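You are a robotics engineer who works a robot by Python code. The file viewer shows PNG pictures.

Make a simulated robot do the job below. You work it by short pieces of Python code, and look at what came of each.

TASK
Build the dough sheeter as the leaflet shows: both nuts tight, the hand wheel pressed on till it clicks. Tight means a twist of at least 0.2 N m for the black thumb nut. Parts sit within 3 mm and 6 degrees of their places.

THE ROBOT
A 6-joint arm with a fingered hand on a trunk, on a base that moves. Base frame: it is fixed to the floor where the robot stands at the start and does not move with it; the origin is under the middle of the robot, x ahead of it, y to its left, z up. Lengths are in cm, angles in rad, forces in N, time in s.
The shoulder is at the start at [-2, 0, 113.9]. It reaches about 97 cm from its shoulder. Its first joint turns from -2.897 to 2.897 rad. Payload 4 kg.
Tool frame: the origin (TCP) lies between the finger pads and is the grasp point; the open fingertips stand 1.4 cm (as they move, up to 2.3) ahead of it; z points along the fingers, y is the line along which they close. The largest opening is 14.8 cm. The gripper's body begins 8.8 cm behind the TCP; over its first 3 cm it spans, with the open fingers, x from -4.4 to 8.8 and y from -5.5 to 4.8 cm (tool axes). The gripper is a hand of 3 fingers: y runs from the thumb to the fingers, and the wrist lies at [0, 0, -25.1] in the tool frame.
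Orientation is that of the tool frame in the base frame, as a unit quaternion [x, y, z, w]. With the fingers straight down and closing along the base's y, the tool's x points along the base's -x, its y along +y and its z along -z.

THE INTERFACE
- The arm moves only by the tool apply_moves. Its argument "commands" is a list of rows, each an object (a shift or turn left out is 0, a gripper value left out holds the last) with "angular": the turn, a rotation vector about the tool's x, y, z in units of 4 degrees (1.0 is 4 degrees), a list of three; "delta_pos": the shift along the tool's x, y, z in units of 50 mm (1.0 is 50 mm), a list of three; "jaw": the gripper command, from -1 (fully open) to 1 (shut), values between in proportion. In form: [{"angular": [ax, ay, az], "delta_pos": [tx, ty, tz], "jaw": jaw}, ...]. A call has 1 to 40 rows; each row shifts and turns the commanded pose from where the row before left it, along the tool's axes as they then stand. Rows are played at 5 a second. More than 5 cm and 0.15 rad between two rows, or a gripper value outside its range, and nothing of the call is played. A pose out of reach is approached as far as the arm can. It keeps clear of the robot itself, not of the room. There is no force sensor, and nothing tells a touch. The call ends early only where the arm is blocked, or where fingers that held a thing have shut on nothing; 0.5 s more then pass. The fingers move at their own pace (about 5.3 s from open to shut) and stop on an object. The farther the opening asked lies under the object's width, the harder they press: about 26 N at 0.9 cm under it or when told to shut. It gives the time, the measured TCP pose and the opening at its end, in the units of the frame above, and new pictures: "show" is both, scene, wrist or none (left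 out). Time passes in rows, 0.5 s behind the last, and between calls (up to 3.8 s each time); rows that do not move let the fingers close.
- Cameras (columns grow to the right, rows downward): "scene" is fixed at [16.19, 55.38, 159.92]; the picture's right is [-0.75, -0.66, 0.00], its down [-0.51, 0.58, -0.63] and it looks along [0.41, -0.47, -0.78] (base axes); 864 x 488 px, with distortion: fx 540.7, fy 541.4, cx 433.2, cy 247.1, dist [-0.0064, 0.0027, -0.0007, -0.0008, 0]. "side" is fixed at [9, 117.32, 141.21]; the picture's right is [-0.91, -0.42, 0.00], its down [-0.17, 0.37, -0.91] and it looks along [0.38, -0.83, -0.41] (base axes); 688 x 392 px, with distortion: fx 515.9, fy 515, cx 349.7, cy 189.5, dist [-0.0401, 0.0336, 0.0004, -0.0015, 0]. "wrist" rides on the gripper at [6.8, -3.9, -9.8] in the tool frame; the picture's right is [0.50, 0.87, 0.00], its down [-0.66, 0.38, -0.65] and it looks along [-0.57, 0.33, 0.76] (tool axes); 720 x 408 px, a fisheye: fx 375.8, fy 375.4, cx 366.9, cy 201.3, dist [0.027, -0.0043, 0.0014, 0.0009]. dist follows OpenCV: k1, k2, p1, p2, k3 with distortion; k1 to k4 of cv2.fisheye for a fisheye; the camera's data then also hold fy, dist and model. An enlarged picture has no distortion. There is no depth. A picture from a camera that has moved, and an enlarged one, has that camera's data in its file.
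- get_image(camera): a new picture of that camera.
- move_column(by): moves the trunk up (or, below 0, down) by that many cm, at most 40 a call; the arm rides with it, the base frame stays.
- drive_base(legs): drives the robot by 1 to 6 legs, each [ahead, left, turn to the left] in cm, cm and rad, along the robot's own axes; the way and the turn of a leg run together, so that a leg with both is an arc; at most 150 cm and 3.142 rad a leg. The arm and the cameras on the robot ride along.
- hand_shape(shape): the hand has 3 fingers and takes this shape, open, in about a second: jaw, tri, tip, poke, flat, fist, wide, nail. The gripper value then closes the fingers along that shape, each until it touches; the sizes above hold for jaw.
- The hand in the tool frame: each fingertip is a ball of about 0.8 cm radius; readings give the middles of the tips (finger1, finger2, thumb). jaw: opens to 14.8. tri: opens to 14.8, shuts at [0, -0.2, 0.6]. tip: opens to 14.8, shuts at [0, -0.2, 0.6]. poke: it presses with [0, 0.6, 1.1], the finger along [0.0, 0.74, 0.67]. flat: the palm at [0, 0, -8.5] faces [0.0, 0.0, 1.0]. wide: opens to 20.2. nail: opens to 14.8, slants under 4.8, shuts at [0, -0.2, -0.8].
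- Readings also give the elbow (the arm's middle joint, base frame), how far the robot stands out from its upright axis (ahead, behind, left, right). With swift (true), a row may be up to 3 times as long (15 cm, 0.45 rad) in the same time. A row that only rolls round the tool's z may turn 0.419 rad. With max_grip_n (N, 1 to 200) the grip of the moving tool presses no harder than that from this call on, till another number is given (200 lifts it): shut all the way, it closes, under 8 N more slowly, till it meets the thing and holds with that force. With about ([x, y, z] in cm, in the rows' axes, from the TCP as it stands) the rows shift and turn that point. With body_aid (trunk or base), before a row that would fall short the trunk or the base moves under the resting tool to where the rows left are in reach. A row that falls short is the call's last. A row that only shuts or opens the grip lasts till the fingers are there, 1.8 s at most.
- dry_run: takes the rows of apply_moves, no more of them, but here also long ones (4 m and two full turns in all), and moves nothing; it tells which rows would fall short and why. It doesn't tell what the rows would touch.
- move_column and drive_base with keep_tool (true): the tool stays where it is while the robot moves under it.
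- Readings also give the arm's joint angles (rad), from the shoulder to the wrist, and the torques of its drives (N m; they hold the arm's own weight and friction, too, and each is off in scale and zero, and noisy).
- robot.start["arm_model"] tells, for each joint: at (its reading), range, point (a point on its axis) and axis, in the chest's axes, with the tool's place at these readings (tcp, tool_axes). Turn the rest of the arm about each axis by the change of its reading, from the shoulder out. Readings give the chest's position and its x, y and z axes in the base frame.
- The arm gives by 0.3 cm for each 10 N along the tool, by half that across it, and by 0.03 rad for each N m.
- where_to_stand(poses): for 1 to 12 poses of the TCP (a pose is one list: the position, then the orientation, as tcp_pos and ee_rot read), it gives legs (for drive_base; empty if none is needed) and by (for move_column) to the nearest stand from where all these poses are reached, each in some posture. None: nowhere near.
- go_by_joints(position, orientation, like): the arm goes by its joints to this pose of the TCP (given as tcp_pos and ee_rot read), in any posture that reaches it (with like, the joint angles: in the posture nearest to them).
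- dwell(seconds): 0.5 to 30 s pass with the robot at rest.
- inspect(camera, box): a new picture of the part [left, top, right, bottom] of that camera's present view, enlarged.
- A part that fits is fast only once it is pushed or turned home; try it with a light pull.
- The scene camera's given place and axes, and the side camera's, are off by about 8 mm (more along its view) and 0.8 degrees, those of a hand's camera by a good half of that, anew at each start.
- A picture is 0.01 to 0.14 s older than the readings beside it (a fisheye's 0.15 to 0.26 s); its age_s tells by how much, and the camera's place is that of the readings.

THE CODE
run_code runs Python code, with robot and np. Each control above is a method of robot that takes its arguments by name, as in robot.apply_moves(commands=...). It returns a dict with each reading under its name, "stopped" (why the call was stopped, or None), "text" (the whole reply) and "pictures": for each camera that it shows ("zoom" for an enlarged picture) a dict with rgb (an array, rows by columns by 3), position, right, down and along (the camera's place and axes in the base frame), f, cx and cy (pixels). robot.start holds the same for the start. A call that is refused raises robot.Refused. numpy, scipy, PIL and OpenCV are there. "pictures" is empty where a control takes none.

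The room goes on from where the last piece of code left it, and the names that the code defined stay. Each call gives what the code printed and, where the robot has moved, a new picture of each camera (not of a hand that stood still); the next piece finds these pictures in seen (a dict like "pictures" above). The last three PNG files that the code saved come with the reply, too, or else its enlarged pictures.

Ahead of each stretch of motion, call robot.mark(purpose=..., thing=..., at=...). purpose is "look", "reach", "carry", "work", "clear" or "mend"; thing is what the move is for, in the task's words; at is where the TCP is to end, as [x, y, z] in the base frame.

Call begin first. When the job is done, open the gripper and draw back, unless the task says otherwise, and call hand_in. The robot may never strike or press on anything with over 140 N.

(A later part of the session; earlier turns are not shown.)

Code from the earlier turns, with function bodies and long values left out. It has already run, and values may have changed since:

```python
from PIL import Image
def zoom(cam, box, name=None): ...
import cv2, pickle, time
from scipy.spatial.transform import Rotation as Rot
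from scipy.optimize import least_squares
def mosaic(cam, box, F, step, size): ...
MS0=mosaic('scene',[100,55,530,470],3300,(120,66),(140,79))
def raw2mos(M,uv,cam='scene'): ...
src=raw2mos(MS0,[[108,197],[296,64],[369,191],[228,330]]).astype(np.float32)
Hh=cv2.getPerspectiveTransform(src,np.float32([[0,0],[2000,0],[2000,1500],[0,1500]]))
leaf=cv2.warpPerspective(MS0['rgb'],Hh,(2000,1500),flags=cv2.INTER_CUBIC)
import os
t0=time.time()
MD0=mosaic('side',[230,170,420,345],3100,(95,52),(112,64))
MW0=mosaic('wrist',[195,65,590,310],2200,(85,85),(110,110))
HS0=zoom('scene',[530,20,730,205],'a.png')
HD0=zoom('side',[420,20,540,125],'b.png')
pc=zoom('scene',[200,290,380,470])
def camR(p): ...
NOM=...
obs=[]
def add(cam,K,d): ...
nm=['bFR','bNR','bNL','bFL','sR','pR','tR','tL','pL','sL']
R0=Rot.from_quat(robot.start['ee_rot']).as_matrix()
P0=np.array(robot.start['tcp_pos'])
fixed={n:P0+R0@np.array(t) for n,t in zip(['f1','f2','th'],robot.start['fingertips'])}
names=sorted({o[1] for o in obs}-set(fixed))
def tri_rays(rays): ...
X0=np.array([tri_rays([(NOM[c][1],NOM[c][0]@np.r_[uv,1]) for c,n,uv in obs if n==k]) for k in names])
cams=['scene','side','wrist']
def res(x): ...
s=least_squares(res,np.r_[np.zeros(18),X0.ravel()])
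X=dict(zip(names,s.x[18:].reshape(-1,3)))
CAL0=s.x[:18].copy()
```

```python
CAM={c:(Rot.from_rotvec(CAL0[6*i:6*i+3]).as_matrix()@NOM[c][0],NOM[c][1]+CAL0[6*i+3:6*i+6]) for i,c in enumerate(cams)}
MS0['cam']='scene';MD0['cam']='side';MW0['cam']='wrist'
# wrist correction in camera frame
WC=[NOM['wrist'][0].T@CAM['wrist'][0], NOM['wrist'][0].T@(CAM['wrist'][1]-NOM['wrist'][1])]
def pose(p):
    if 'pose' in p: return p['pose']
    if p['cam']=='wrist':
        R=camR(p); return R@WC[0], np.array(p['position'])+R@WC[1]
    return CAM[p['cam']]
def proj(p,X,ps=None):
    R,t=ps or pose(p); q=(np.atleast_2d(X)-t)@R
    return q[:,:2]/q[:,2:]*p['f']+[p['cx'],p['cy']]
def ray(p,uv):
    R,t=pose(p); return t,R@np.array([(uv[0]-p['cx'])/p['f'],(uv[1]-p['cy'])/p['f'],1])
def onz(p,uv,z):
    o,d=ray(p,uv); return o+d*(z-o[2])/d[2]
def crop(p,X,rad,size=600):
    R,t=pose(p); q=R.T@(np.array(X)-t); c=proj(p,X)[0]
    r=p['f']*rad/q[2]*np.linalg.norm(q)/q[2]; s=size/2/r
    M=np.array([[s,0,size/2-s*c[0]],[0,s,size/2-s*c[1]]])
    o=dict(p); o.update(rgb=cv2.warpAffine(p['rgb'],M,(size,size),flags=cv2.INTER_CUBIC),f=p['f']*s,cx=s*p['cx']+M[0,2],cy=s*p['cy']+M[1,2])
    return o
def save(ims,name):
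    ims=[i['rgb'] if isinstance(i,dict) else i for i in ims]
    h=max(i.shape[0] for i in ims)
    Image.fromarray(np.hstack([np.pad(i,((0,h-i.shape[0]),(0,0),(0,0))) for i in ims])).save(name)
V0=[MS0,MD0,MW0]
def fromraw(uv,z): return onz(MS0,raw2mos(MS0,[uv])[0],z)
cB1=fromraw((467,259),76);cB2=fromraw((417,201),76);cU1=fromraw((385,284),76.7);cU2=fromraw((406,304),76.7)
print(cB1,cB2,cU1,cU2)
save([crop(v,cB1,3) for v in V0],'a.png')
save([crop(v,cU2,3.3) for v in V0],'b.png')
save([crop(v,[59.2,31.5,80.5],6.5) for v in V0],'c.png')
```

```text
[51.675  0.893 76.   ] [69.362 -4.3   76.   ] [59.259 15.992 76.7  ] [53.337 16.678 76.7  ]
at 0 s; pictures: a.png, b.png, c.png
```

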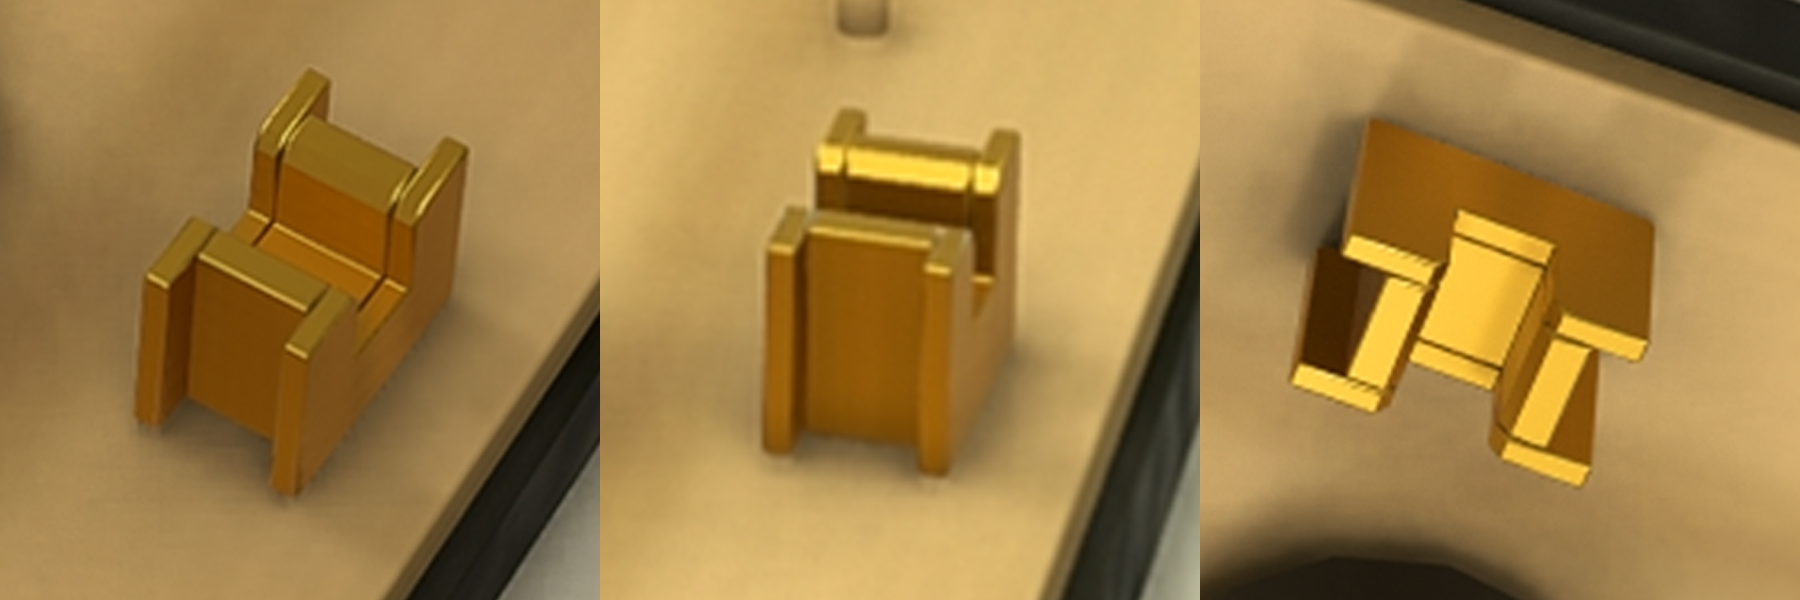

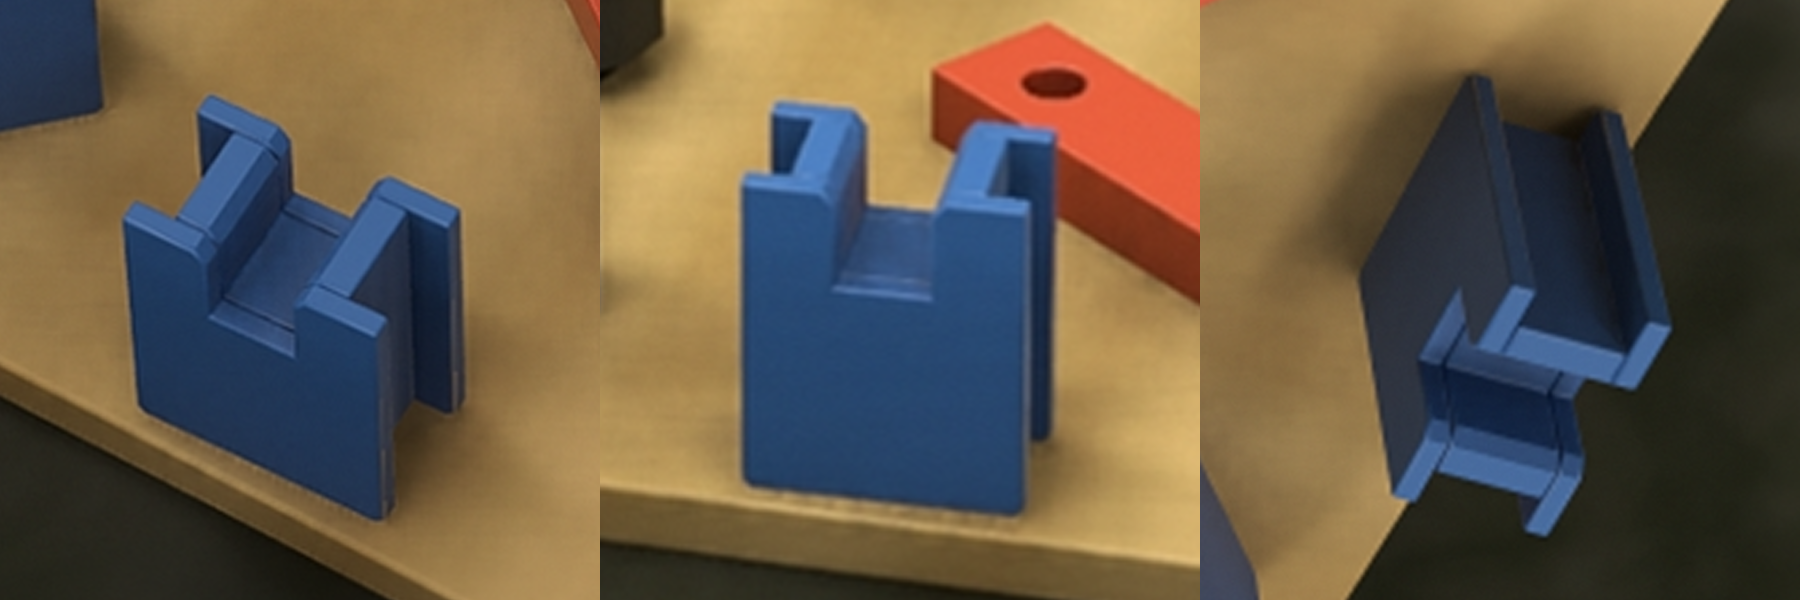

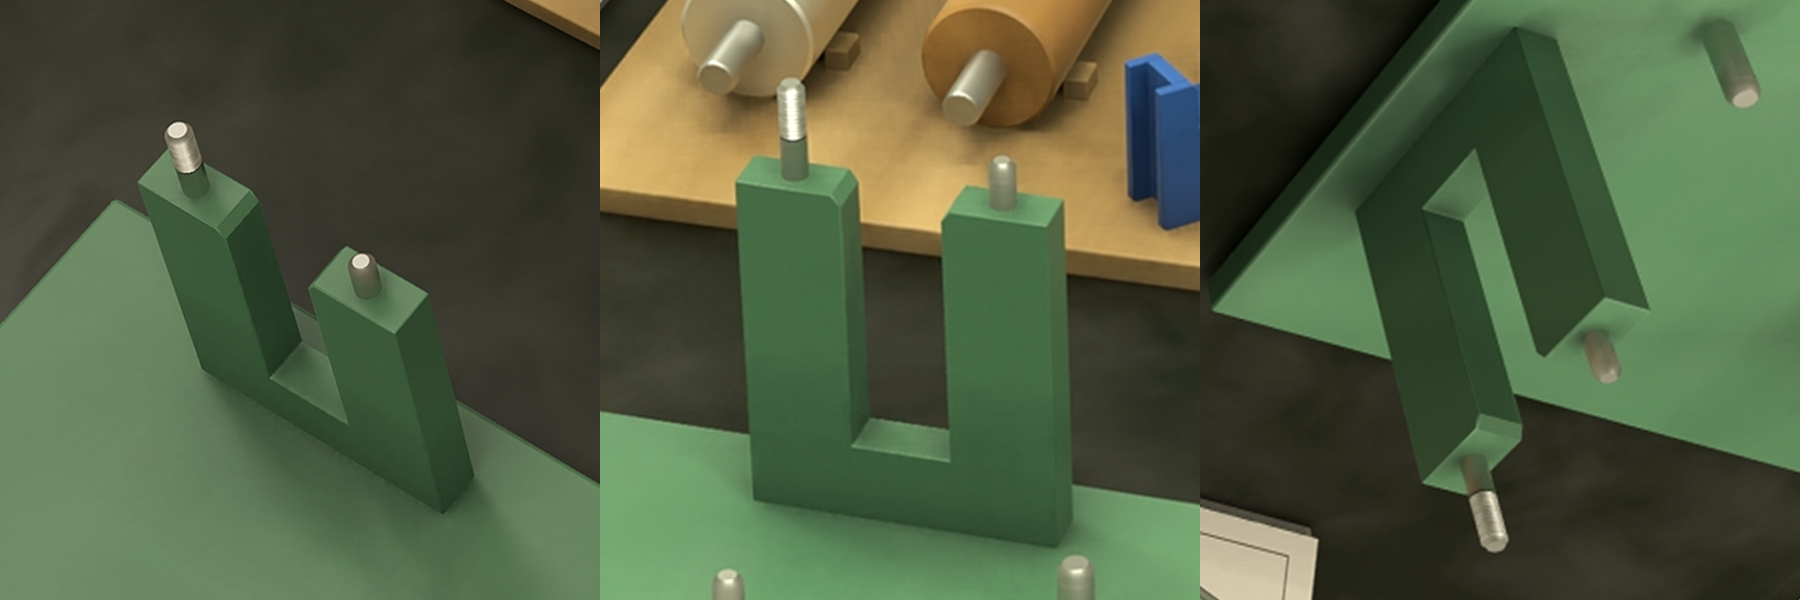

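```python
from scipy.ndimage import map_coordinates, gaussian_filter1d
def Rz(a): return Rot.from_rotvec([0,0,a]).as_matrix()
def RV(v): return Rot.from_rotvec(v).as_matrix()
def T(R,p):
    M=np.eye(4);M[:3,:3]=R;M[:3,3]=p;return M
def ap(M,X): return np.asarray(X,float)@M[:3,:3].T+M[:3,3]
inv=np.linalg.inv
def L(a,b,n=6): return ('line',np.array(a,float),np.array(b,float),n)
def boxe(lo,hi,n=(6,6,3),bottom=True):
    E=[];B=[lo,hi]
    for ax in range(3):
        o=[i for i in range(3) if i!=ax]
        for i in (0,1):
            for j in (0,1):
                a=np.zeros(3);a[o[0]]=B[i][o[0]];a[o[1]]=B[j][o[1]];b=a.copy();a[ax]=lo[ax];b[ax]=hi[ax]
                if not bottom and ax!=2 and j==0: continue
                if n[ax]: E.append(L(a,b,n[ax]))
    return E
def Bx(lo,hi): return ('box',np.array(lo,float),np.array(hi,float))
def Cy(ax,c,r,h0,h1): return ('cyl',ax,np.array(c,float),r,h0,h1)
def Sil(ax,c,r,h0,h1,n=4): return ('sil',ax,np.array(c,float),r,h0,h1,n)
def Ci(ax,c,r,h,n=16): return ('circ',ax,np.array(c,float),r,h,n)
D=dict(bx=8.45,by=10,sy=8,sw=3.5,st=0.75,slot=1.1,sh=8.2,sb=1.6,px=2.4,pr=0.3,tx=-5.25,ty=4,tr=0.35,
       kw=1.5,kt=1.05,kg=0.78,kc=1.05,kn=0.55,bh=2.4,bn=1.2,uh=4.0,un=2.8)
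def m_base(d):
    P=[Bx([-d['bx'],-d['by'],-1],[d['bx'],d['by'],0])];E=[]
    for s in (-1,1):
        E+=[L([s*d['bx'],-d['by'],-.03],[s*d['bx'],d['by'],-.03],14),L([-d['bx'],s*d['by'],-.03],[d['bx'],s*d['by'],-.03],14)]
        y=s*d['sy'];t=d['st'];w=d['sw'];sl=d['slot'];h=d['sh'];b=d['sb']
        P+=[Bx([-w,y-t,0],[-sl,y+t,h]),Bx([sl,y-t,0],[w,y+t,h]),Bx([-w,y-t,0],[w,y+t,b])]
        for q in (-1,1):
            for k in (-1,1):
                E+=[L([q*w,y+k*t,0.3],[q*w,y+k*t,h],10),L([q*sl,y+k*t,b],[q*sl,y+k*t,h-.3],8),L([q*(sl+.3),y+k*t,h],[q*w,y+k*t,h],4)]
            E+=[L([q*w,y-t,h],[q*w,y+t,h],4),L([-sl,y+q*t,b],[sl,y+q*t,b],4)]
            hh=h+(2.2 if q>0 else 1.1)
            P+=[Cy(2,[q*d['px'],y,0],d['pr'],h,hh)];E+=[Sil(2,[q*d['px'],y,0],d['pr'],h+.2,hh-.3,5 if q>0 else 3)]
        P+=[Cy(2,[d['tx'],s*d['ty'],0],d['tr'],0,2.3)];E+=[Sil(2,[d['tx'],s*d['ty'],0],d['tr'],0.4,2.0,5)]
    return P,E
def m_block(d,h,nz):
    w,t,g,c,n=d['kw'],d['kt'],d['kg'],d['kc'],d['kn'];P=[];E=[]
    P+=[Bx([-c,-t,0],[c,t,nz]),Bx([-c,-t,0],[-n,t,h]),Bx([n,-t,0],[c,t,h])]
    for k in (-1,1):
        y0,y1=sorted([k*g,k*t])
        P+=[Bx([-w,y0,0],[-n,y1,h]),Bx([n,y0,0],[w,y1,h])]
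        E+=[L([-n,k*t,nz],[n,k*t,nz],4),L([-w+.1,k*t,0],[w-.1,k*t,0],5)]
        for q in (-1,1):
            E+=[L([q*w,k*t,.15],[q*w,k*t,h],8),L([q*w,k*g,.3],[q*w,k*g,h],6),L([q*w,k*t,h],[q*(n+.2),k*t,h],4),L([q*n,k*t,nz],[q*n,k*t,h-.2],4),L([q*w,k*t,h],[q*w,k*g,h],1),L([q*w,k*g,h],[q*c,k*g,h],2)]
        E+=[L([k*c,-g,h],[k*c,g,h],5)]
    return P,E
def m_brass(d): return m_block(d,d['bh'],d['bn'])
def m_blue(d): return m_block(d,d['uh'],d['un'])
def samples(E,c):
    X=[];Tn=[]
    for e in E:
        if e[0]=='line':
            u=(np.arange(e[3])+.5)/e[3]*.9+.05;X.append(e[1]+u[:,None]*(e[2]-e[1]));Tn.append(np.tile((e[2]-e[1])/np.linalg.norm(e[2]-e[1]),(e[3],1)))
        else:
            a=np.eye(3)[e[1]];u=np.eye(3)[(e[1]+1)%3];v=np.eye(3)[(e[1]+2)%3];r=e[3]
            if e[0]=='circ':
                th=np.arange(e[5])*2*np.pi/e[5]+.1;X.append(e[2]+a*e[4]+r*(np.cos(th)[:,None]*u+np.sin(th)[:,None]*v));Tn.append(-np.sin(th)[:,None]*u+np.cos(th)[:,None]*v)
            else:
                q=c-e[2];ph=np.arctan2(q@v,q@u);al=np.arccos(min(r/np.hypot(q@u,q@v),1));hh=e[4]+(e[5]-e[4])*(np.arange(e[6])+.5)/e[6]
                for s in (-1,1):
                    X.append(e[2]+r*(np.cos(ph+s*al)*u+np.sin(ph+s*al)*v)+hh[:,None]*a);Tn.append(np.tile(a,(e[6],1)))
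    return np.vstack(X),np.vstack(Tn)
def occl(P,X,c,eps=0.012):
    dv=c-X;dv=dv/np.linalg.norm(dv,axis=1)[:,None];dv[np.abs(dv)<1e-9]=1e-9;hit=np.zeros(len(X),bool)
    for p in P:
        if p[0]=='box':
            a=(p[1]+eps-X)/dv;b=(p[2]-eps-X)/dv;t0=np.minimum(a,b).max(1);t1=np.maximum(a,b).min(1)
        else:
            ax=p[1];o=[i for i in range(3) if i!=ax];q=X-p[2];r=p[3]-eps
            A=(dv[:,o]**2).sum(1);B=(q[:,o]*dv[:,o]).sum(1);C=(q[:,o]**2).sum(1)-r*r;ds=B*B-A*C;sq=np.sqrt(np.maximum(ds,0))
            a=(p[4]+eps-q[:,ax])/dv[:,ax];b=(p[5]-eps-q[:,ax])/dv[:,ax]
            t0=np.maximum((-B-sq)/A,np.minimum(a,b));t1=np.where(ds>0,np.minimum((-B+sq)/A,np.maximum(a,b)),-1)
        hit|=(t1>t0)&(t1>0)
    return hit
OBJ={}
def visible(name,p,d=None,others=True):
    d=d or D;m,M=OBJ[name];c=pose(p)[1];P,E=m(d);co=ap(inv(M),c);X,Tn=samples(E,co);v=~occl(P,X,co);Xw=ap(M,X)
    if others:
        for k,(m2,M2) in OBJ.items():
            if k!=name: Mi=inv(M2);v&=~occl(m2(d)[0],ap(Mi,Xw),ap(Mi,c))
    for a,b,r in p.get('caps',[]):
        for u in np.linspace(0,1,12):
            s=a+(b-a)*u;dv=c-Xw;dv/=np.linalg.norm(dv,axis=1)[:,None];t=((s-Xw)*dv).sum(1)
            v&=~((np.linalg.norm(Xw+np.maximum(t,0)[:,None]*dv-s,axis=1)<r))
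    uv=proj(p,Xw);uv2=proj(p,ap(M,X+.01*Tn));tt=uv2-uv;tt/=np.linalg.norm(tt,axis=1)[:,None]+1e-12
    h,w=p['rgb'].shape[:2];v&=(uv[:,0]>6)&(uv[:,1]>6)&(uv[:,0]<w-7)&(uv[:,1]<h-7)&(((Xw-c)@pose(p)[0])[:,2]>0)
    return v,uv,tt,Xw
def search(name,p,rng,thr=2.0,others=True):
    v,uv,tt,Xw=visible(name,p,others=others);idx=np.where(v)[0]
    if len(idx)==0: return None
    R,c=pose(p);sc=p['f']/((Xw[idx]-c)@R)[:,2]
    uv=uv[idx];tt=tt[idx];nn=np.c_[-tt[:,1],tt[:,0]];N=int(max(3,rng*np.median(sc)))+3
    s=np.arange(-N,N+.1,.5);k=np.arange(-3,4)
    pts=uv[:,None,None,:]+s[None,:,None,None]*nn[:,None,None,:]+k[None,None,:,None]*tt[:,None,None,:]
    pr=np.stack([map_coordinates(p['rgb'][...,ch],[pts[...,1],pts[...,0]],order=1,output=np.float32,mode='nearest').mean(2) for ch in range(3)],-1)
    g=np.linalg.norm(gaussian_filter1d(pr,1.8,axis=1,order=1),axis=2)*2
    pk=np.zeros_like(g,bool);pk[:,3:-3]=(g[:,3:-3]>=g[:,2:-4])&(g[:,3:-3]>g[:,4:-2])
    score=np.where(pk&(g>thr),np.sqrt(g)*np.exp(-.5*(s/(N*.55))**2),0);j=score.argmax(1);ok=score.max(1)>0;j=np.clip(j,1,len(s)-2);i=np.arange(len(j))
    a,b,cc=g[i,j-1],g[i,j],g[i,j+1];off=s[j]+.5*np.clip(.5*(a-cc)/(a-2*b+cc-1e-9),-1,1)
    return idx[ok],(uv+off[:,None]*nn)[ok],nn[ok],sc[ok]
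def fit(names,views,dof=(0,1,5),dims=(),rngs=(.3,.15,.08,.05),verbose=True,others=True,prior=None,wts=None):
    if isinstance(names,str): names=[names]
    dof=list(dof);M00={n:OBJ[n][1].copy() for n in names}
    for rng in rngs:
        ms=[(n,p,search(n,p,rng,others=others),(wts[i] if wts else 1)) for n in names for i,p in enumerate(views)];ms=[m for m in ms if m[2] is not None and len(m[2][0])]
        def unpack(x):
            d=dict(D);Ms={}
            for i,k in enumerate(dims): d[k]=D[k]+x[i]
            for i,n in enumerate(names):
                z=np.zeros(6);z[dof]=x[len(dims)+i*len(dof):len(dims)+(i+1)*len(dof)];M=OBJ[n][1];Ms[n]=T(RV(z[3:])@M[:3,:3],M[:3,3]+z[:3])
            return d,Ms
        def rs(x,sep=False):
            d,Ms=unpack(x);r=[];Es={n:OBJ[n][0](d)[1] for n in names}
            for n,p,(idx,uv,nn,sc),w in ms:
                X,_=samples(Es[n],ap(inv(Ms[n]),pose(p)[1]));r.append(((proj(p,ap(Ms[n],X[idx]))-uv)*nn).sum(1)/sc*(1 if sep else w))
            if sep: return r
            if prior is not None:
                for n in names: r.append(np.r_[Ms[n][:3,3]-M00[n][:3,3],Rot.from_matrix(Ms[n][:3,:3]@M00[n][:3,:3].T).as_rotvec()]/np.array(prior)*0.01)
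            return np.concatenate(r+[x*0.01])
        s=least_squares(rs,np.zeros(len(dims)+len(dof)*len(names)),loss='cauchy',f_scale=max(rng/4,.012),max_nfev=20)
        d,Ms=unpack(s.x);r=rs(s.x,True);D.update(d)
        for n in names: OBJ[n][1]=Ms[n]
    if verbose:
        for n in names: print(n,show(OBJ[n][1]),[(m[1]['cam'],len(q),round(float(np.median(np.abs(q))),3)) for m,q in zip(ms,r) if m[0]==n])
        if dims: print({k:round(float(D[k]),3) for k in dims})
def show(M): return '%s ypr %s'%(np.round(M[:3,3],3),np.round(Rot.from_matrix(M[:3,:3]).as_euler('ZYX',degrees=True),2))
def over(p,names=None,col=(255,0,255),others=True):
    im=p['rgb'].copy()
    for n in names or OBJ:
        v,uv,tt,_=visible(n,p,others=others)
        for a,t in zip(uv[v],tt[v]): cv2.line(im,tuple(np.round((a-3*t)*16).astype(int)),tuple(np.round((a+3*t)*16).astype(int)),col,1,cv2.LINE_AA,4)
    return im
def tri(lst): return tri_rays([ray(p,uv) for p,uv in lst])
cs=[crop(v,[59.2,31.5,80.5],6.5) for v in V0]
yaw=np.arctan2(*(X['sL']-X['sR'])[[1,0]])-np.pi/2
cb=(X['sL']+X['sR']+X['pL']+X['pR'])/4;cb[2]=75.07
OBJ['base']=[m_base,T(Rz(yaw),cb)]
Bi=inv(OBJ['base'][1])
for l in [[(395,333),(446,226),(448,309)],[(429,294),(463,199),(406,297)],[(270,378),(252,445),(264,220)],[(443,513),(456,547),(357,40)]]:
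    print(ap(Bi,tri(list(zip(cs,l)))))
cs=[crop(v,cU2,3.3) for v in V0]
pts=[tri(list(zip(cs,l))) for l in [[(124,221),(143,186),(342,535)],[(376,339),(428,213),(470,328)],[(459,211),(456,131),(315,286)],[(209,96),(176,102),(194,494)],[(210,317),(234,293)],[(382,521),(424,516)]]]
print(np.array(pts))
c=np.mean(pts[:4],0);e=pts[0]-pts[1]+pts[3]-pts[2];print(np.linalg.norm(e)/2,np.linalg.norm(pts[0]-pts[3]))
OBJ['blue2']=[m_blue,T(Rz(np.arctan2(e[1],e[0])),[c[0],c[1],74.7])]
cs=[crop(v,cB1,3) for v in V0]
pts=[tri(list(zip(cs,l))) for l in [[(145,275),(168,246),(384,486)],[(306,358),(351,268),(448,343)],[(468,149),(421,132),(148,235)],[(312,68),(240,109),(90,383)],[(296,497),(347,476),(454,222)],[(405,291),(392,281),(259,211)]]]
print(np.array(pts))
c=np.mean(pts[:4],0);e=pts[0]+pts[1]-pts[3]-pts[2];print(np.linalg.norm(e)/2,np.linalg.norm(pts[0]-pts[1]))
OBJ['brass1']=[m_brass,T(Rz(np.arctan2(e[1],e[0])),[c[0],c[1],74.7])]
save([crop(v,cB2,3) for v in V0],'a.png')
save([crop(v,cU1,3.3) for v in V0],'b.png')
save([crop(v,X['n2']-[0,0,.7],2.2) for v in V0],'c.png')
```

```text
[-3.597 -7.405  8.236]
[-3.635 -8.519  8.279]
[ 1.074 -7.359  1.909]
[-3.642 -7.345  0.093]
[[54.665 18.005 78.543]
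 [51.552 17.347 78.588]
 [51.956 15.559 78.594]
 [55.044 16.221 78.572]
 [53.662 17.759 77.293]
 [51.565 17.332 74.738]]
3.169672432235643 1.8237113070502582
[[52.537  2.389 77.139]
 [50.706  2.135 77.157]
 [51.13  -1.001 77.128]
 [52.954 -0.752 77.129]
 [50.686  2.106 74.816]
 [50.991  0.069 75.958]]
3.1659469869373513 1.8492937389895665
at 0 s; pictures: a.png, b.png, c.png
```

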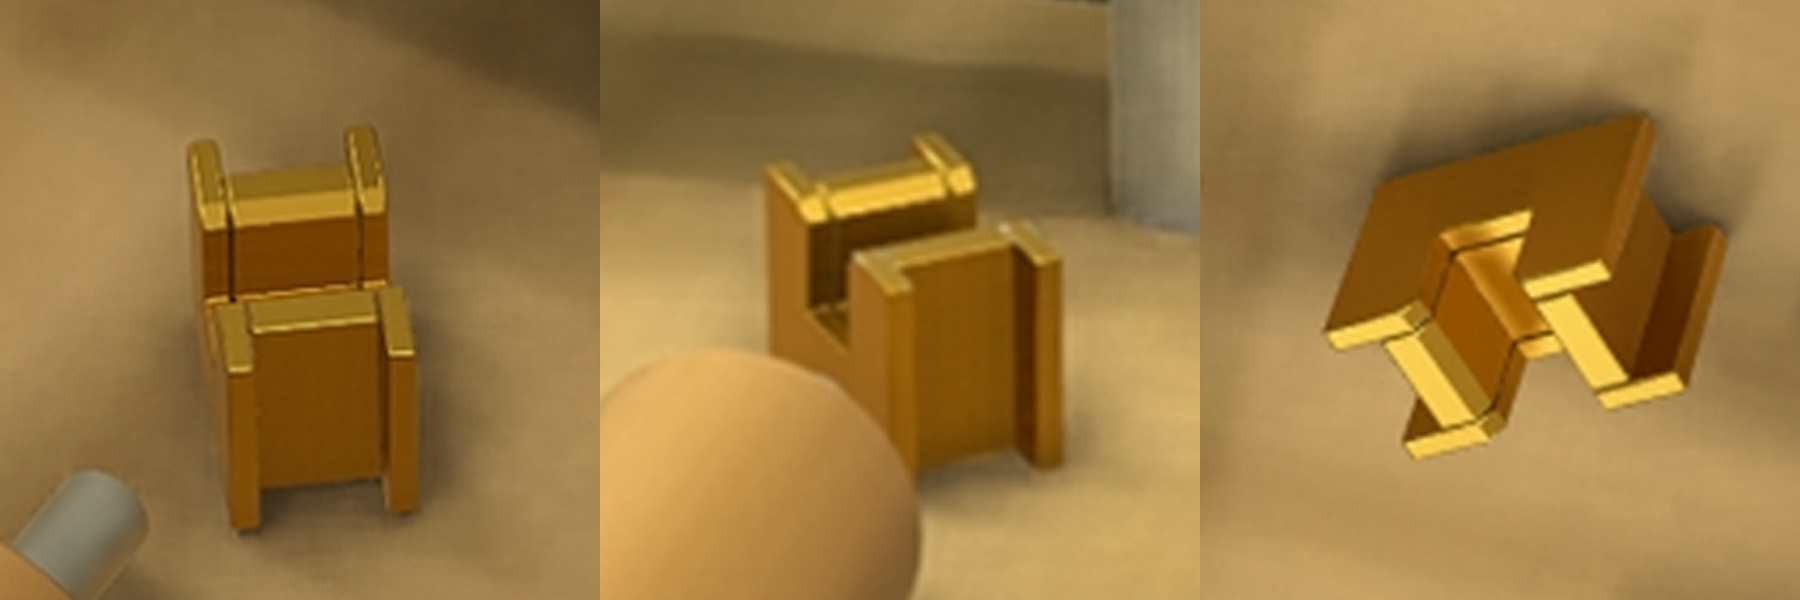

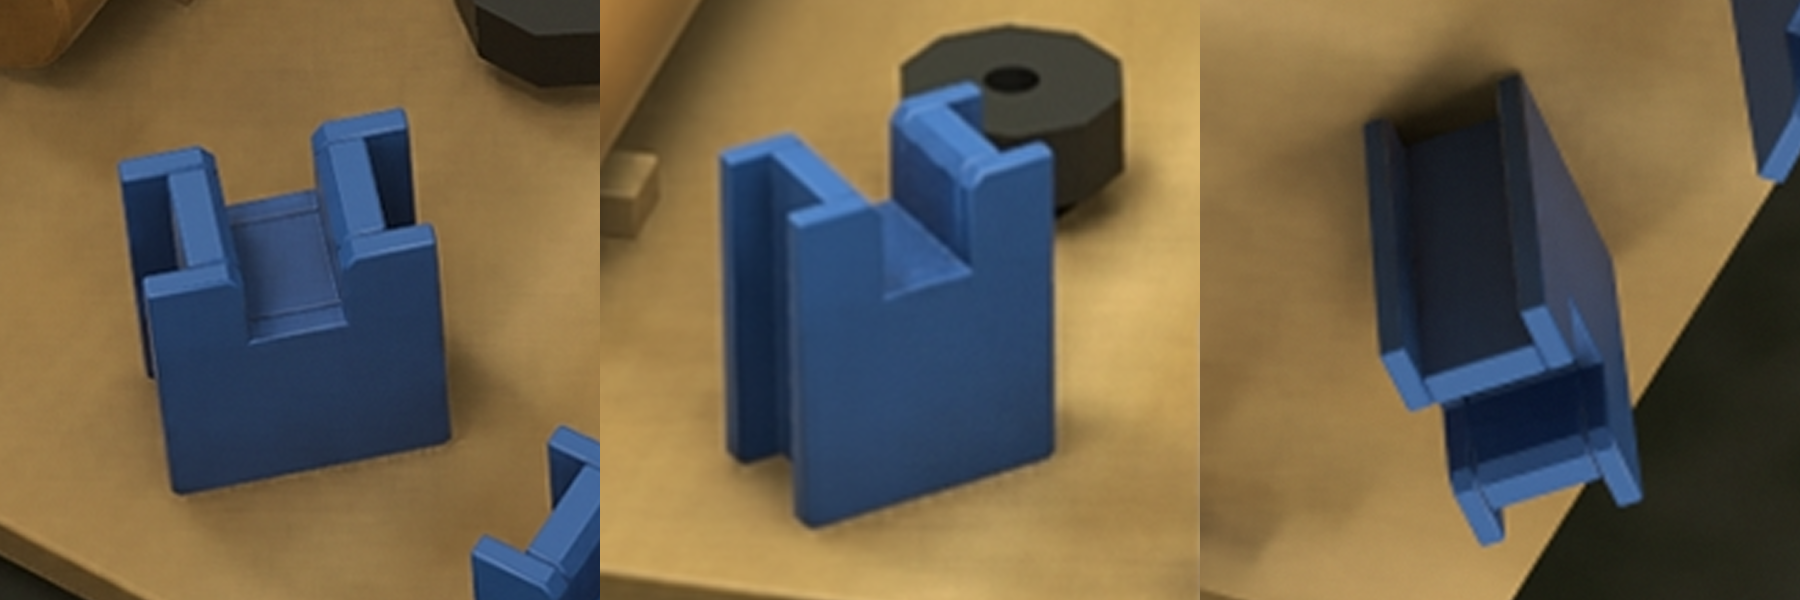

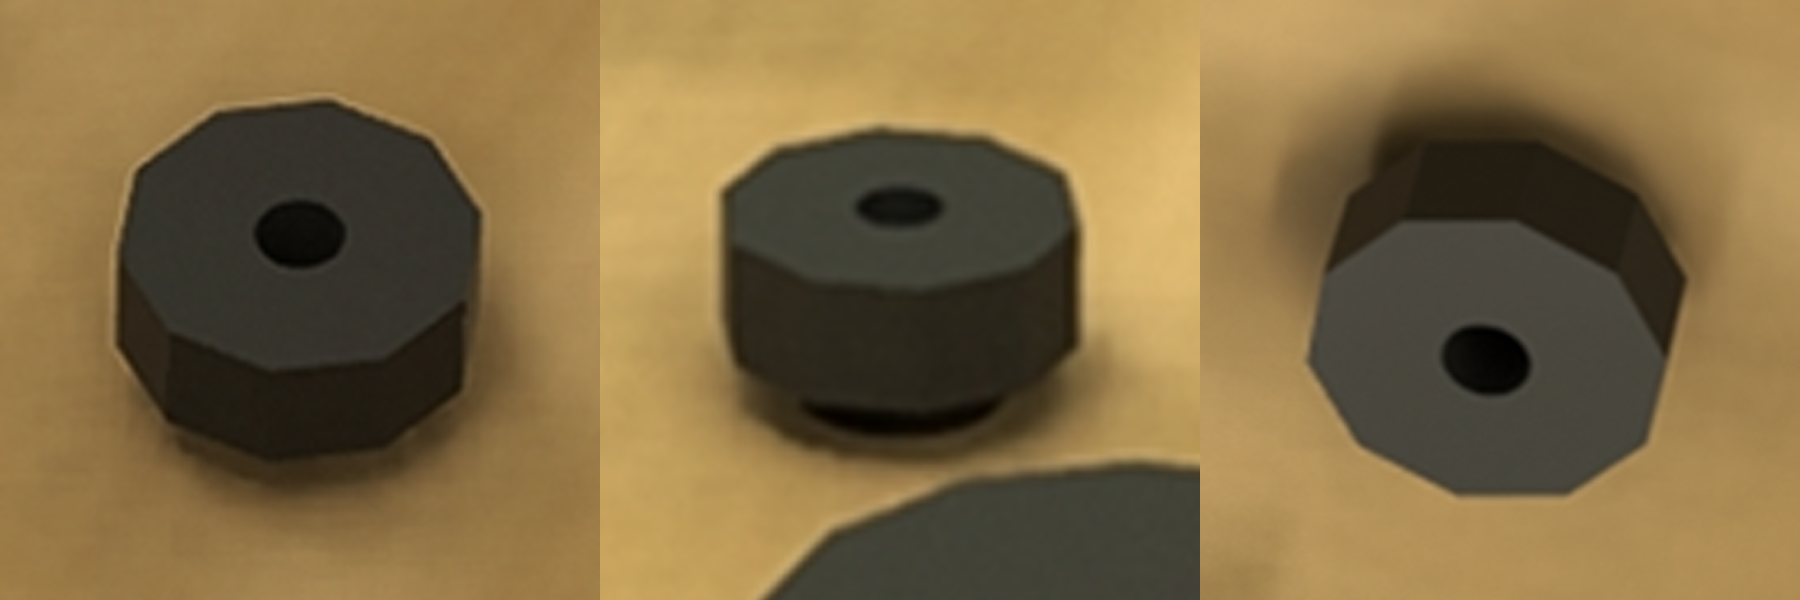

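```python
D.update(sw=3.6,st=0.6,slot=1.1,sh=8.25,sb=1.9,kw=1.6,kt=0.95,kg=0.65,kc=1.05,kn=.55,bh=2.45,bn=1.25,uh=3.9,un=2.6,
  cl=3.6,cw=0.9,ch=1.0,chr=0.35,cp=2.4,nr=1.35,nh=1.5,nb=0.5,nhr=0.33,ncr=0.85,wr=2.8,wh=1.7,wb=0.5,whr=0.42,
  r1=1.8,l1=6.8,a1=0.5,e1=9.2,r2=1.8,l2=6.8,e2=9.2,e3=9.75,e4=11.3,a2=0.4,Tl=6.2,Tw=2.8,Th=4.5,Tt=0.4,Tr=0.8,Tx=0,Ty=4)
def blockfrom(name,m,cs,ls,z):
    pts=np.array([onz(cs,u,z) for u in ls]);c=pts.mean(0);e=pts[0]+pts[1]-pts[2]-pts[3]
    OBJ[name]=[m,T(Rz(np.arctan2(e[1],e[0])),[c[0],c[1],74.7])]
blockfrom('brass2',m_brass,crop(MS0,cB2,3),[(229,373),(415,351),(373,125),(187,143)],77.14)
blockfrom('blue1',m_blue,crop(MS0,cU1,3.3),[(119,161),(149,296),(434,241),(404,108)],78.58)
def m_cap(d):
    lo=[-d['cl'],-d['cw'],0];hi=[d['cl'],d['cw'],d['ch']]
    return [Bx(lo,hi)],boxe(lo,hi,(12,5,3))+[Ci(2,[s*d['cp'],0,0],d['chr'],d['ch'],12) for s in (-1,1)]
def m_poly(N,r,z0,z1,hr,cr):
    th=(np.arange(N+1)-.5)*2*np.pi/N;V=np.c_[r*np.cos(th),r*np.sin(th)];E=[Ci(2,[0,0,0],hr,z1,20),Ci(2,[0,0,0],cr,0,20)]
    for i in range(N): E+=[L([*V[i],z1],[*V[i+1],z1],3),L([*V[i],z0],[*V[i+1],z0],3),L([*V[i],z0],[*V[i],z1],3)]
    return [Cy(2,[0,0,0],r*np.cos(np.pi/N),z0,z1),Cy(2,[0,0,0],cr,0,z0)],E
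def m_nut(d): return m_poly(10,d['nr'],d['nb'],d['nh'],d['nhr'],d['ncr'])
def m_wheel(d): return m_poly(14,d['wr'],d['wb'],d['wh'],d['whr'],1.1)
def m_rol(segs):
    P=[];E=[];O=[0,0,0]
    for r,a,b in segs:
        P.append(Cy(1,O,r,a,b));E+=[Sil(1,O,r,a+.15,b-.15,int(max(4,(b-a)*1.5))),Ci(1,O,r-.03,a,int(12+r*12)),Ci(1,O,r-.03,b,int(12+r*12))]
    return P,E
def m_wood(d): return m_rol([(d['r1'],-d['l1'],d['l1']),(d['a1'],d['l1'],d['e1']),(d['a1'],-d['e1'],-d['l1'])])
def m_steel(d): return m_rol([(d['r2'],-d['l2'],d['l2']),(d['a1'],d['l2'],d['e2']),(d['a1'],-d['e3'],-d['l2']),(d['a2'],-d['e4'],-d['e3'])])
def m_table(d):
    lo=[-d['Tw']+d['Tx'],-d['Tl'],d['Th']-d['Tt']];hi=[d['Tw']+d['Tx'],d['Tl'],d['Th']]
    P=[Bx(lo,hi)];E=boxe(lo,hi,(8,14,0))
    for s in (-1,1): P.append(Cy(2,[0,s*d['Ty'],0],d['Tr'],0,lo[2]));E+=[Sil(2,[0,s*d['Ty'],0],d['Tr'],0.1,lo[2],12),Ci(2,[0,s*d['Ty'],0],d['Tr'],0,20)]
    return P,E
for k in '12':
    a,b=X['c%sf'%k],X['c%sn'%k];e=a-b;c=(a+b)/2
    OBJ['cap'+k]=[m_cap,T(Rz(np.arctan2(e[1],e[0])),[c[0],c[1],74.7])]
def ortho(p,c,z,rad,size=600,ang=0):
    u=(np.arange(size)-size/2)/(size/2)*rad;A,B=np.meshgrid(u,u)
    Xw=np.c_[-B.ravel(),-A.ravel(),0*A.ravel()]@Rz(ang).T+[c[0],c[1],z];uv=proj(p,Xw).astype(np.float32).reshape(size,size,2)
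    return cv2.remap(p['rgb'],uv[...,0],uv[...,1],cv2.INTER_CUBIC)
za=dict(cam='scene',f=3759.4,cx=523.7,cy=-55.2);zb=dict(cam='scene',f=2925.5,cx=340.8,cy=335.5);zc=dict(cam='scene',f=3759.4,cx=523.4,cy=709.0)
sc_=dict(cam='side',f=2856.7,cx=453.2,cy=80.5);wa=dict(MW0,f=952.4,cx=469.7,cy=451.2)
for n,k,v,N,m in [('nut1','n1',onz(za,(321,22),76.18),10,m_nut),('nut2','n2',onz(crop(MS0,X['n2']-[0,0,.7],2.2),(330,101),76.18),10,m_nut),('wheel','w',onz(zb,(377,276),76.42),14,m_wheel)]:
    e=v-X[k];OBJ[n]=[m,T(Rz(np.arctan2(e[1],e[0])+np.pi/N),[*X[k][:2],74.7])];print(n,np.linalg.norm(e))
tc=np.array([tri(list(zip([zc,sc_,wa],l))) for l in [[(316,42),(296,28),(40,553)],[(657,181),(513,48),(56,407)],[(568,290),(489,92),(157,434)],[(220,146),(264,68),(130,575)]]]);print(tc)
e=tc[0]+tc[3]-tc[1]-tc[2];c=tc.mean(0);D['Th']=c[2]-74.7
OBJ['table']=[m_table,T(Rz(np.arctan2(e[1],e[0])-np.pi/2),[c[0],c[1],74.7])]
wl=tri([(sc_,(278,365)),(wa,(538,545))]);wr_=tri([(zb,(202,141)),(wa,(268,476))])
sl=tri([(sc_,(145,348)),(wa,(502,604))]);sr=tri([(zc,(201,338)),(wa,(218,534)),(sc_,(278,163))])
print(wl,wr_,sl,sr,np.linalg.norm(wl-wr_),np.linalg.norm(sl-sr))
for n,m,a,b in [('wood',m_wood,wl,wr_),('steel',m_steel,sl,sr)]:
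    e=a-b;e[2]=0;e/=np.linalg.norm(e);c=a-e*9.2;OBJ[n]=[m,T(Rz(np.arctan2(e[1],e[0])-np.pi/2),[c[0],c[1],76.5])]
def fitall(rngs):
    fit('base',V0,(0,1,2,5),['bx','by','sy','sw','st','slot','sh','sb','px','pr','tx','ty','tr'],rngs)
    fit(['brass1','brass2','blue1','blue2'],V0,(0,1,5),['kw','kt','kg','kc','kn','bh','bn','uh','un'],rngs)
    fit(['cap1','cap2'],V0,(0,1,2,5),['cl','cw','ch','chr','cp'],rngs)
    fit(['nut1','nut2'],V0,(0,1,5),['nr','nh','nb','nhr','ncr'],rngs)
    fit('wheel',V0,(0,1,5),['wr','wh','wb','whr'],rngs)
    fit(['wood','steel'],V0,(0,1,2,5),['r1','l1','a1','e1','r2','l2','e2','e3','e4','a2'],rngs)
    fit('table',V0,(0,1,5),['Tl','Tw','Th','Tt','Tr','Tx','Ty'],rngs)
fitall((.15,.1,.06))
Image.fromarray(over(crop(MS0,[62,3,76],19,1400))).save('a.png')
Image.fromarray(over(crop(MS0,[58,39,79],13,1200))).save('b.png')
```

```text
nut1 1.2504025537664871
nut2 1.35688283040506
wheel 2.8023754066734643
[[ 79.18  -10.966  79.815]
 [ 66.944 -13.096  79.881]
 [ 66.024  -7.746  79.736]
 [ 78.223  -5.481  79.801]]
[65.325 17.39  76.51 ] [68.633 -0.5   76.549] [71.707 18.492 76.499] [75.302 -1.339 76.533] 18.192821561591465 20.153879473872877
base [57.881 39.434 75.011] ypr [8.88 0.   0.  ] [('scene', 257, 0.01), ('side', 254, 0.012), ('wrist', 242, 0.036)]
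{'bx': 8.463, 'by': 9.962, 'sy': 8.002, 'sw': 3.575, 'st': 0.591, 'slot': 1.154, 'sh': 8.316, 'sb': 1.939, 'px': 2.392, 'pr': 0.3, 'tx': -5.186, 'ty': 4.003, 'tr': 0.4}
brass1 [51.842  0.681 74.7  ] ypr [97.64  0.    0.  ] [('scene', 98, 0.009), ('side', 94, 0.011), ('wrist', 105, 0.016)]
brass2 [69.118 -4.088 74.7  ] ypr [138.72   0.     0.  ] [('scene', 96, 0.017), ('side', 87, 0.013), ('wrist', 98, 0.01)]
blue1 [59.378 16.085 74.7  ] ypr [54.3  0.   0. ] [('scene', 102, 0.009), ('side', 96, 0.016), ('wrist', 96, 0.007)]
blue2 [53.31  16.777 74.7  ] ypr [12.48  0.    0.  ] [('scene', 100, 0.005), ('side', 99, 0.016), ('wrist', 97, 0.008)]
{'kw': 1.582, 'kt': 0.936, 'kg': 0.655, 'kc': 1.092, 'kn': 0.547, 'bh': 2.396, 'bn': 1.213, 'uh': 3.877, 'un': 2.654}
cap1 [52.21  11.    74.762] ypr [-27.39   0.     0.  ] [('scene', 84, 0.009), ('side', 79, 0.009), ('wrist', 84, 0.011)]
cap2 [ 58.366 -10.839  74.81 ] ypr [-20.23   0.     0.  ] [('scene', 84, 0.006), ('side', 84, 0.009), ('wrist', 84, 0.011)]
{'cl': 3.57, 'cw': 0.886, 'ch': 0.951, 'chr': 0.376, 'cp': 2.387}
nut1 [60.643 10.147 74.7  ] ypr [-46.43   0.     0.  ] [('scene', 82, 0.01), ('side', 64, 0.007), ('wrist', 78, 0.008)]
nut2 [62.46  -3.188 74.7  ] ypr [-41.19   0.     0.  ] [('scene', 80, 0.004), ('side', 86, 0.022), ('wrist', 83, 0.003)]
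{'nr': 1.352, 'nh': 1.525, 'nb': 0.519, 'nhr': 0.318, 'ncr': 0.723}
wheel [57.977  2.726 74.7  ] ypr [-52.37   0.     0.  ] [('scene', 102, 0.006), ('side', 97, 0.005), ('wrist', 97, 0.005)]
{'wr': 2.794, 'wh': 1.734, 'wb': 0.535, 'whr': 0.42}
Traceback (most recent call last):
  File "code12", line 58, in <module>
    fitall((.15,.1,.06))
    ~~~~~~^^^^^^^^^^^^^^
  File "code12", line 56, in fitall
    fit(['wood','steel'],V0,(0,1,2,5),['r1','l1','a1','e1','r2','l2','e2','e3','e4','a2'],rngs)
    ~~~^^^^^^^^^^^^^^^^^^^^^^^^^^^^^^^^^^^^^^^^^^^^^^^^^^^^^^^^^^^^^^^^^^^^^^^^^^^^^^^^^^^^^^^^
  File "code11", line 124, in fit
    s=least_squares(rs,np.zeros(len(dims)+len(dof)*len(names)),loss='cauchy',f_scale=max(rng/4,.012),max_nfev=20)
  File "code11", line 119, in rs
    X,_=samples(Es[n],ap(inv(Ms[n]),pose(p)[1]));r.append(((proj(p,ap(Ms[n],X[idx]))-uv)*nn).sum(1)/sc*(1 if sep else w))
                                                                            ~^^^^^
IndexError: index 192 is out of bounds for axis 0 with size 192
at 0 s; pictures: none, as the robot has not moved
```

```python
def m_rol(segs):
    P=[];E=[];O=[0,0,0]
    for i,(r,a,b) in enumerate(segs):
        P.append(Cy(1,O,r,a,b));E+=[Sil(1,O,r,a+.15,b-.15,20 if i==0 else 6),Ci(1,O,r-.03,a,32 if i==0 else 14),Ci(1,O,r-.03,b,32 if i==0 else 14)]
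    return P,E
D.update(e1=9.1,e2=9.1,e4=11.1,e3=9.7)
for n,m,a,b in [('wood',m_wood,wl,wr_),('steel',m_steel,sl,sr)]:
    e=a-b;e[2]=0;e/=np.linalg.norm(e);c=a-e*9.1;OBJ[n]=[m,T(Rz(np.arctan2(e[1],e[0])-np.pi/2),[c[0],c[1],76.52])]
fit(['wood','steel'],V0,(0,1,2,5),['r1','l1','a1','e1','r2','l2','e2','e3','e4','a2'],(.3,.2,.1,.06))
fit('table',V0,(0,1,5),['Tl','Tw','Th','Tt','Tr','Tx','Ty'],(.4,.3,.2,.1,.06))
Image.fromarray(over(crop(MS0,[66,3,76],15,1400))).save('a.png')
Image.fromarray(over(crop(MS0,[58,39,79],13,1200))).save('b.png')
save([over(crop(v,OBJ['table'][1][:3,3]+[0,0,3],7.5)) for v in V0],'c.png')
```

```text
wood [66.995  8.405 76.473] ypr [10.1  0.   0. ] [('scene', 104, 0.011), ('side', 95, 0.019), ('wrist', 128, 0.007)]
steel [73.439  9.501 76.403] ypr [10.07  0.    0.  ] [('scene', 122, 0.017), ('side', 104, 0.023), ('wrist', 165, 0.01)]
{'r1': 1.798, 'l1': 6.866, 'a1': 0.49, 'e1': 9.171, 'r2': 1.793, 'l2': 6.901, 'e2': 9.175, 'e3': 9.642, 'e4': 11.133, 'a2': 0.404}
table [72.673 -9.341 74.7  ] ypr [-79.83   0.     0.  ] [('scene', 104, 0.011), ('side', 122, 0.027), ('wrist', 88, 0.015)]
{'Tl': 6.211, 'Tw': 2.789, 'Th': 5.154, 'Tt': 0.409, 'Tr': 0.899, 'Tx': -0.042, 'Ty': 3.975}
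at 0 s; pictures: a.png, b.png, c.png
```

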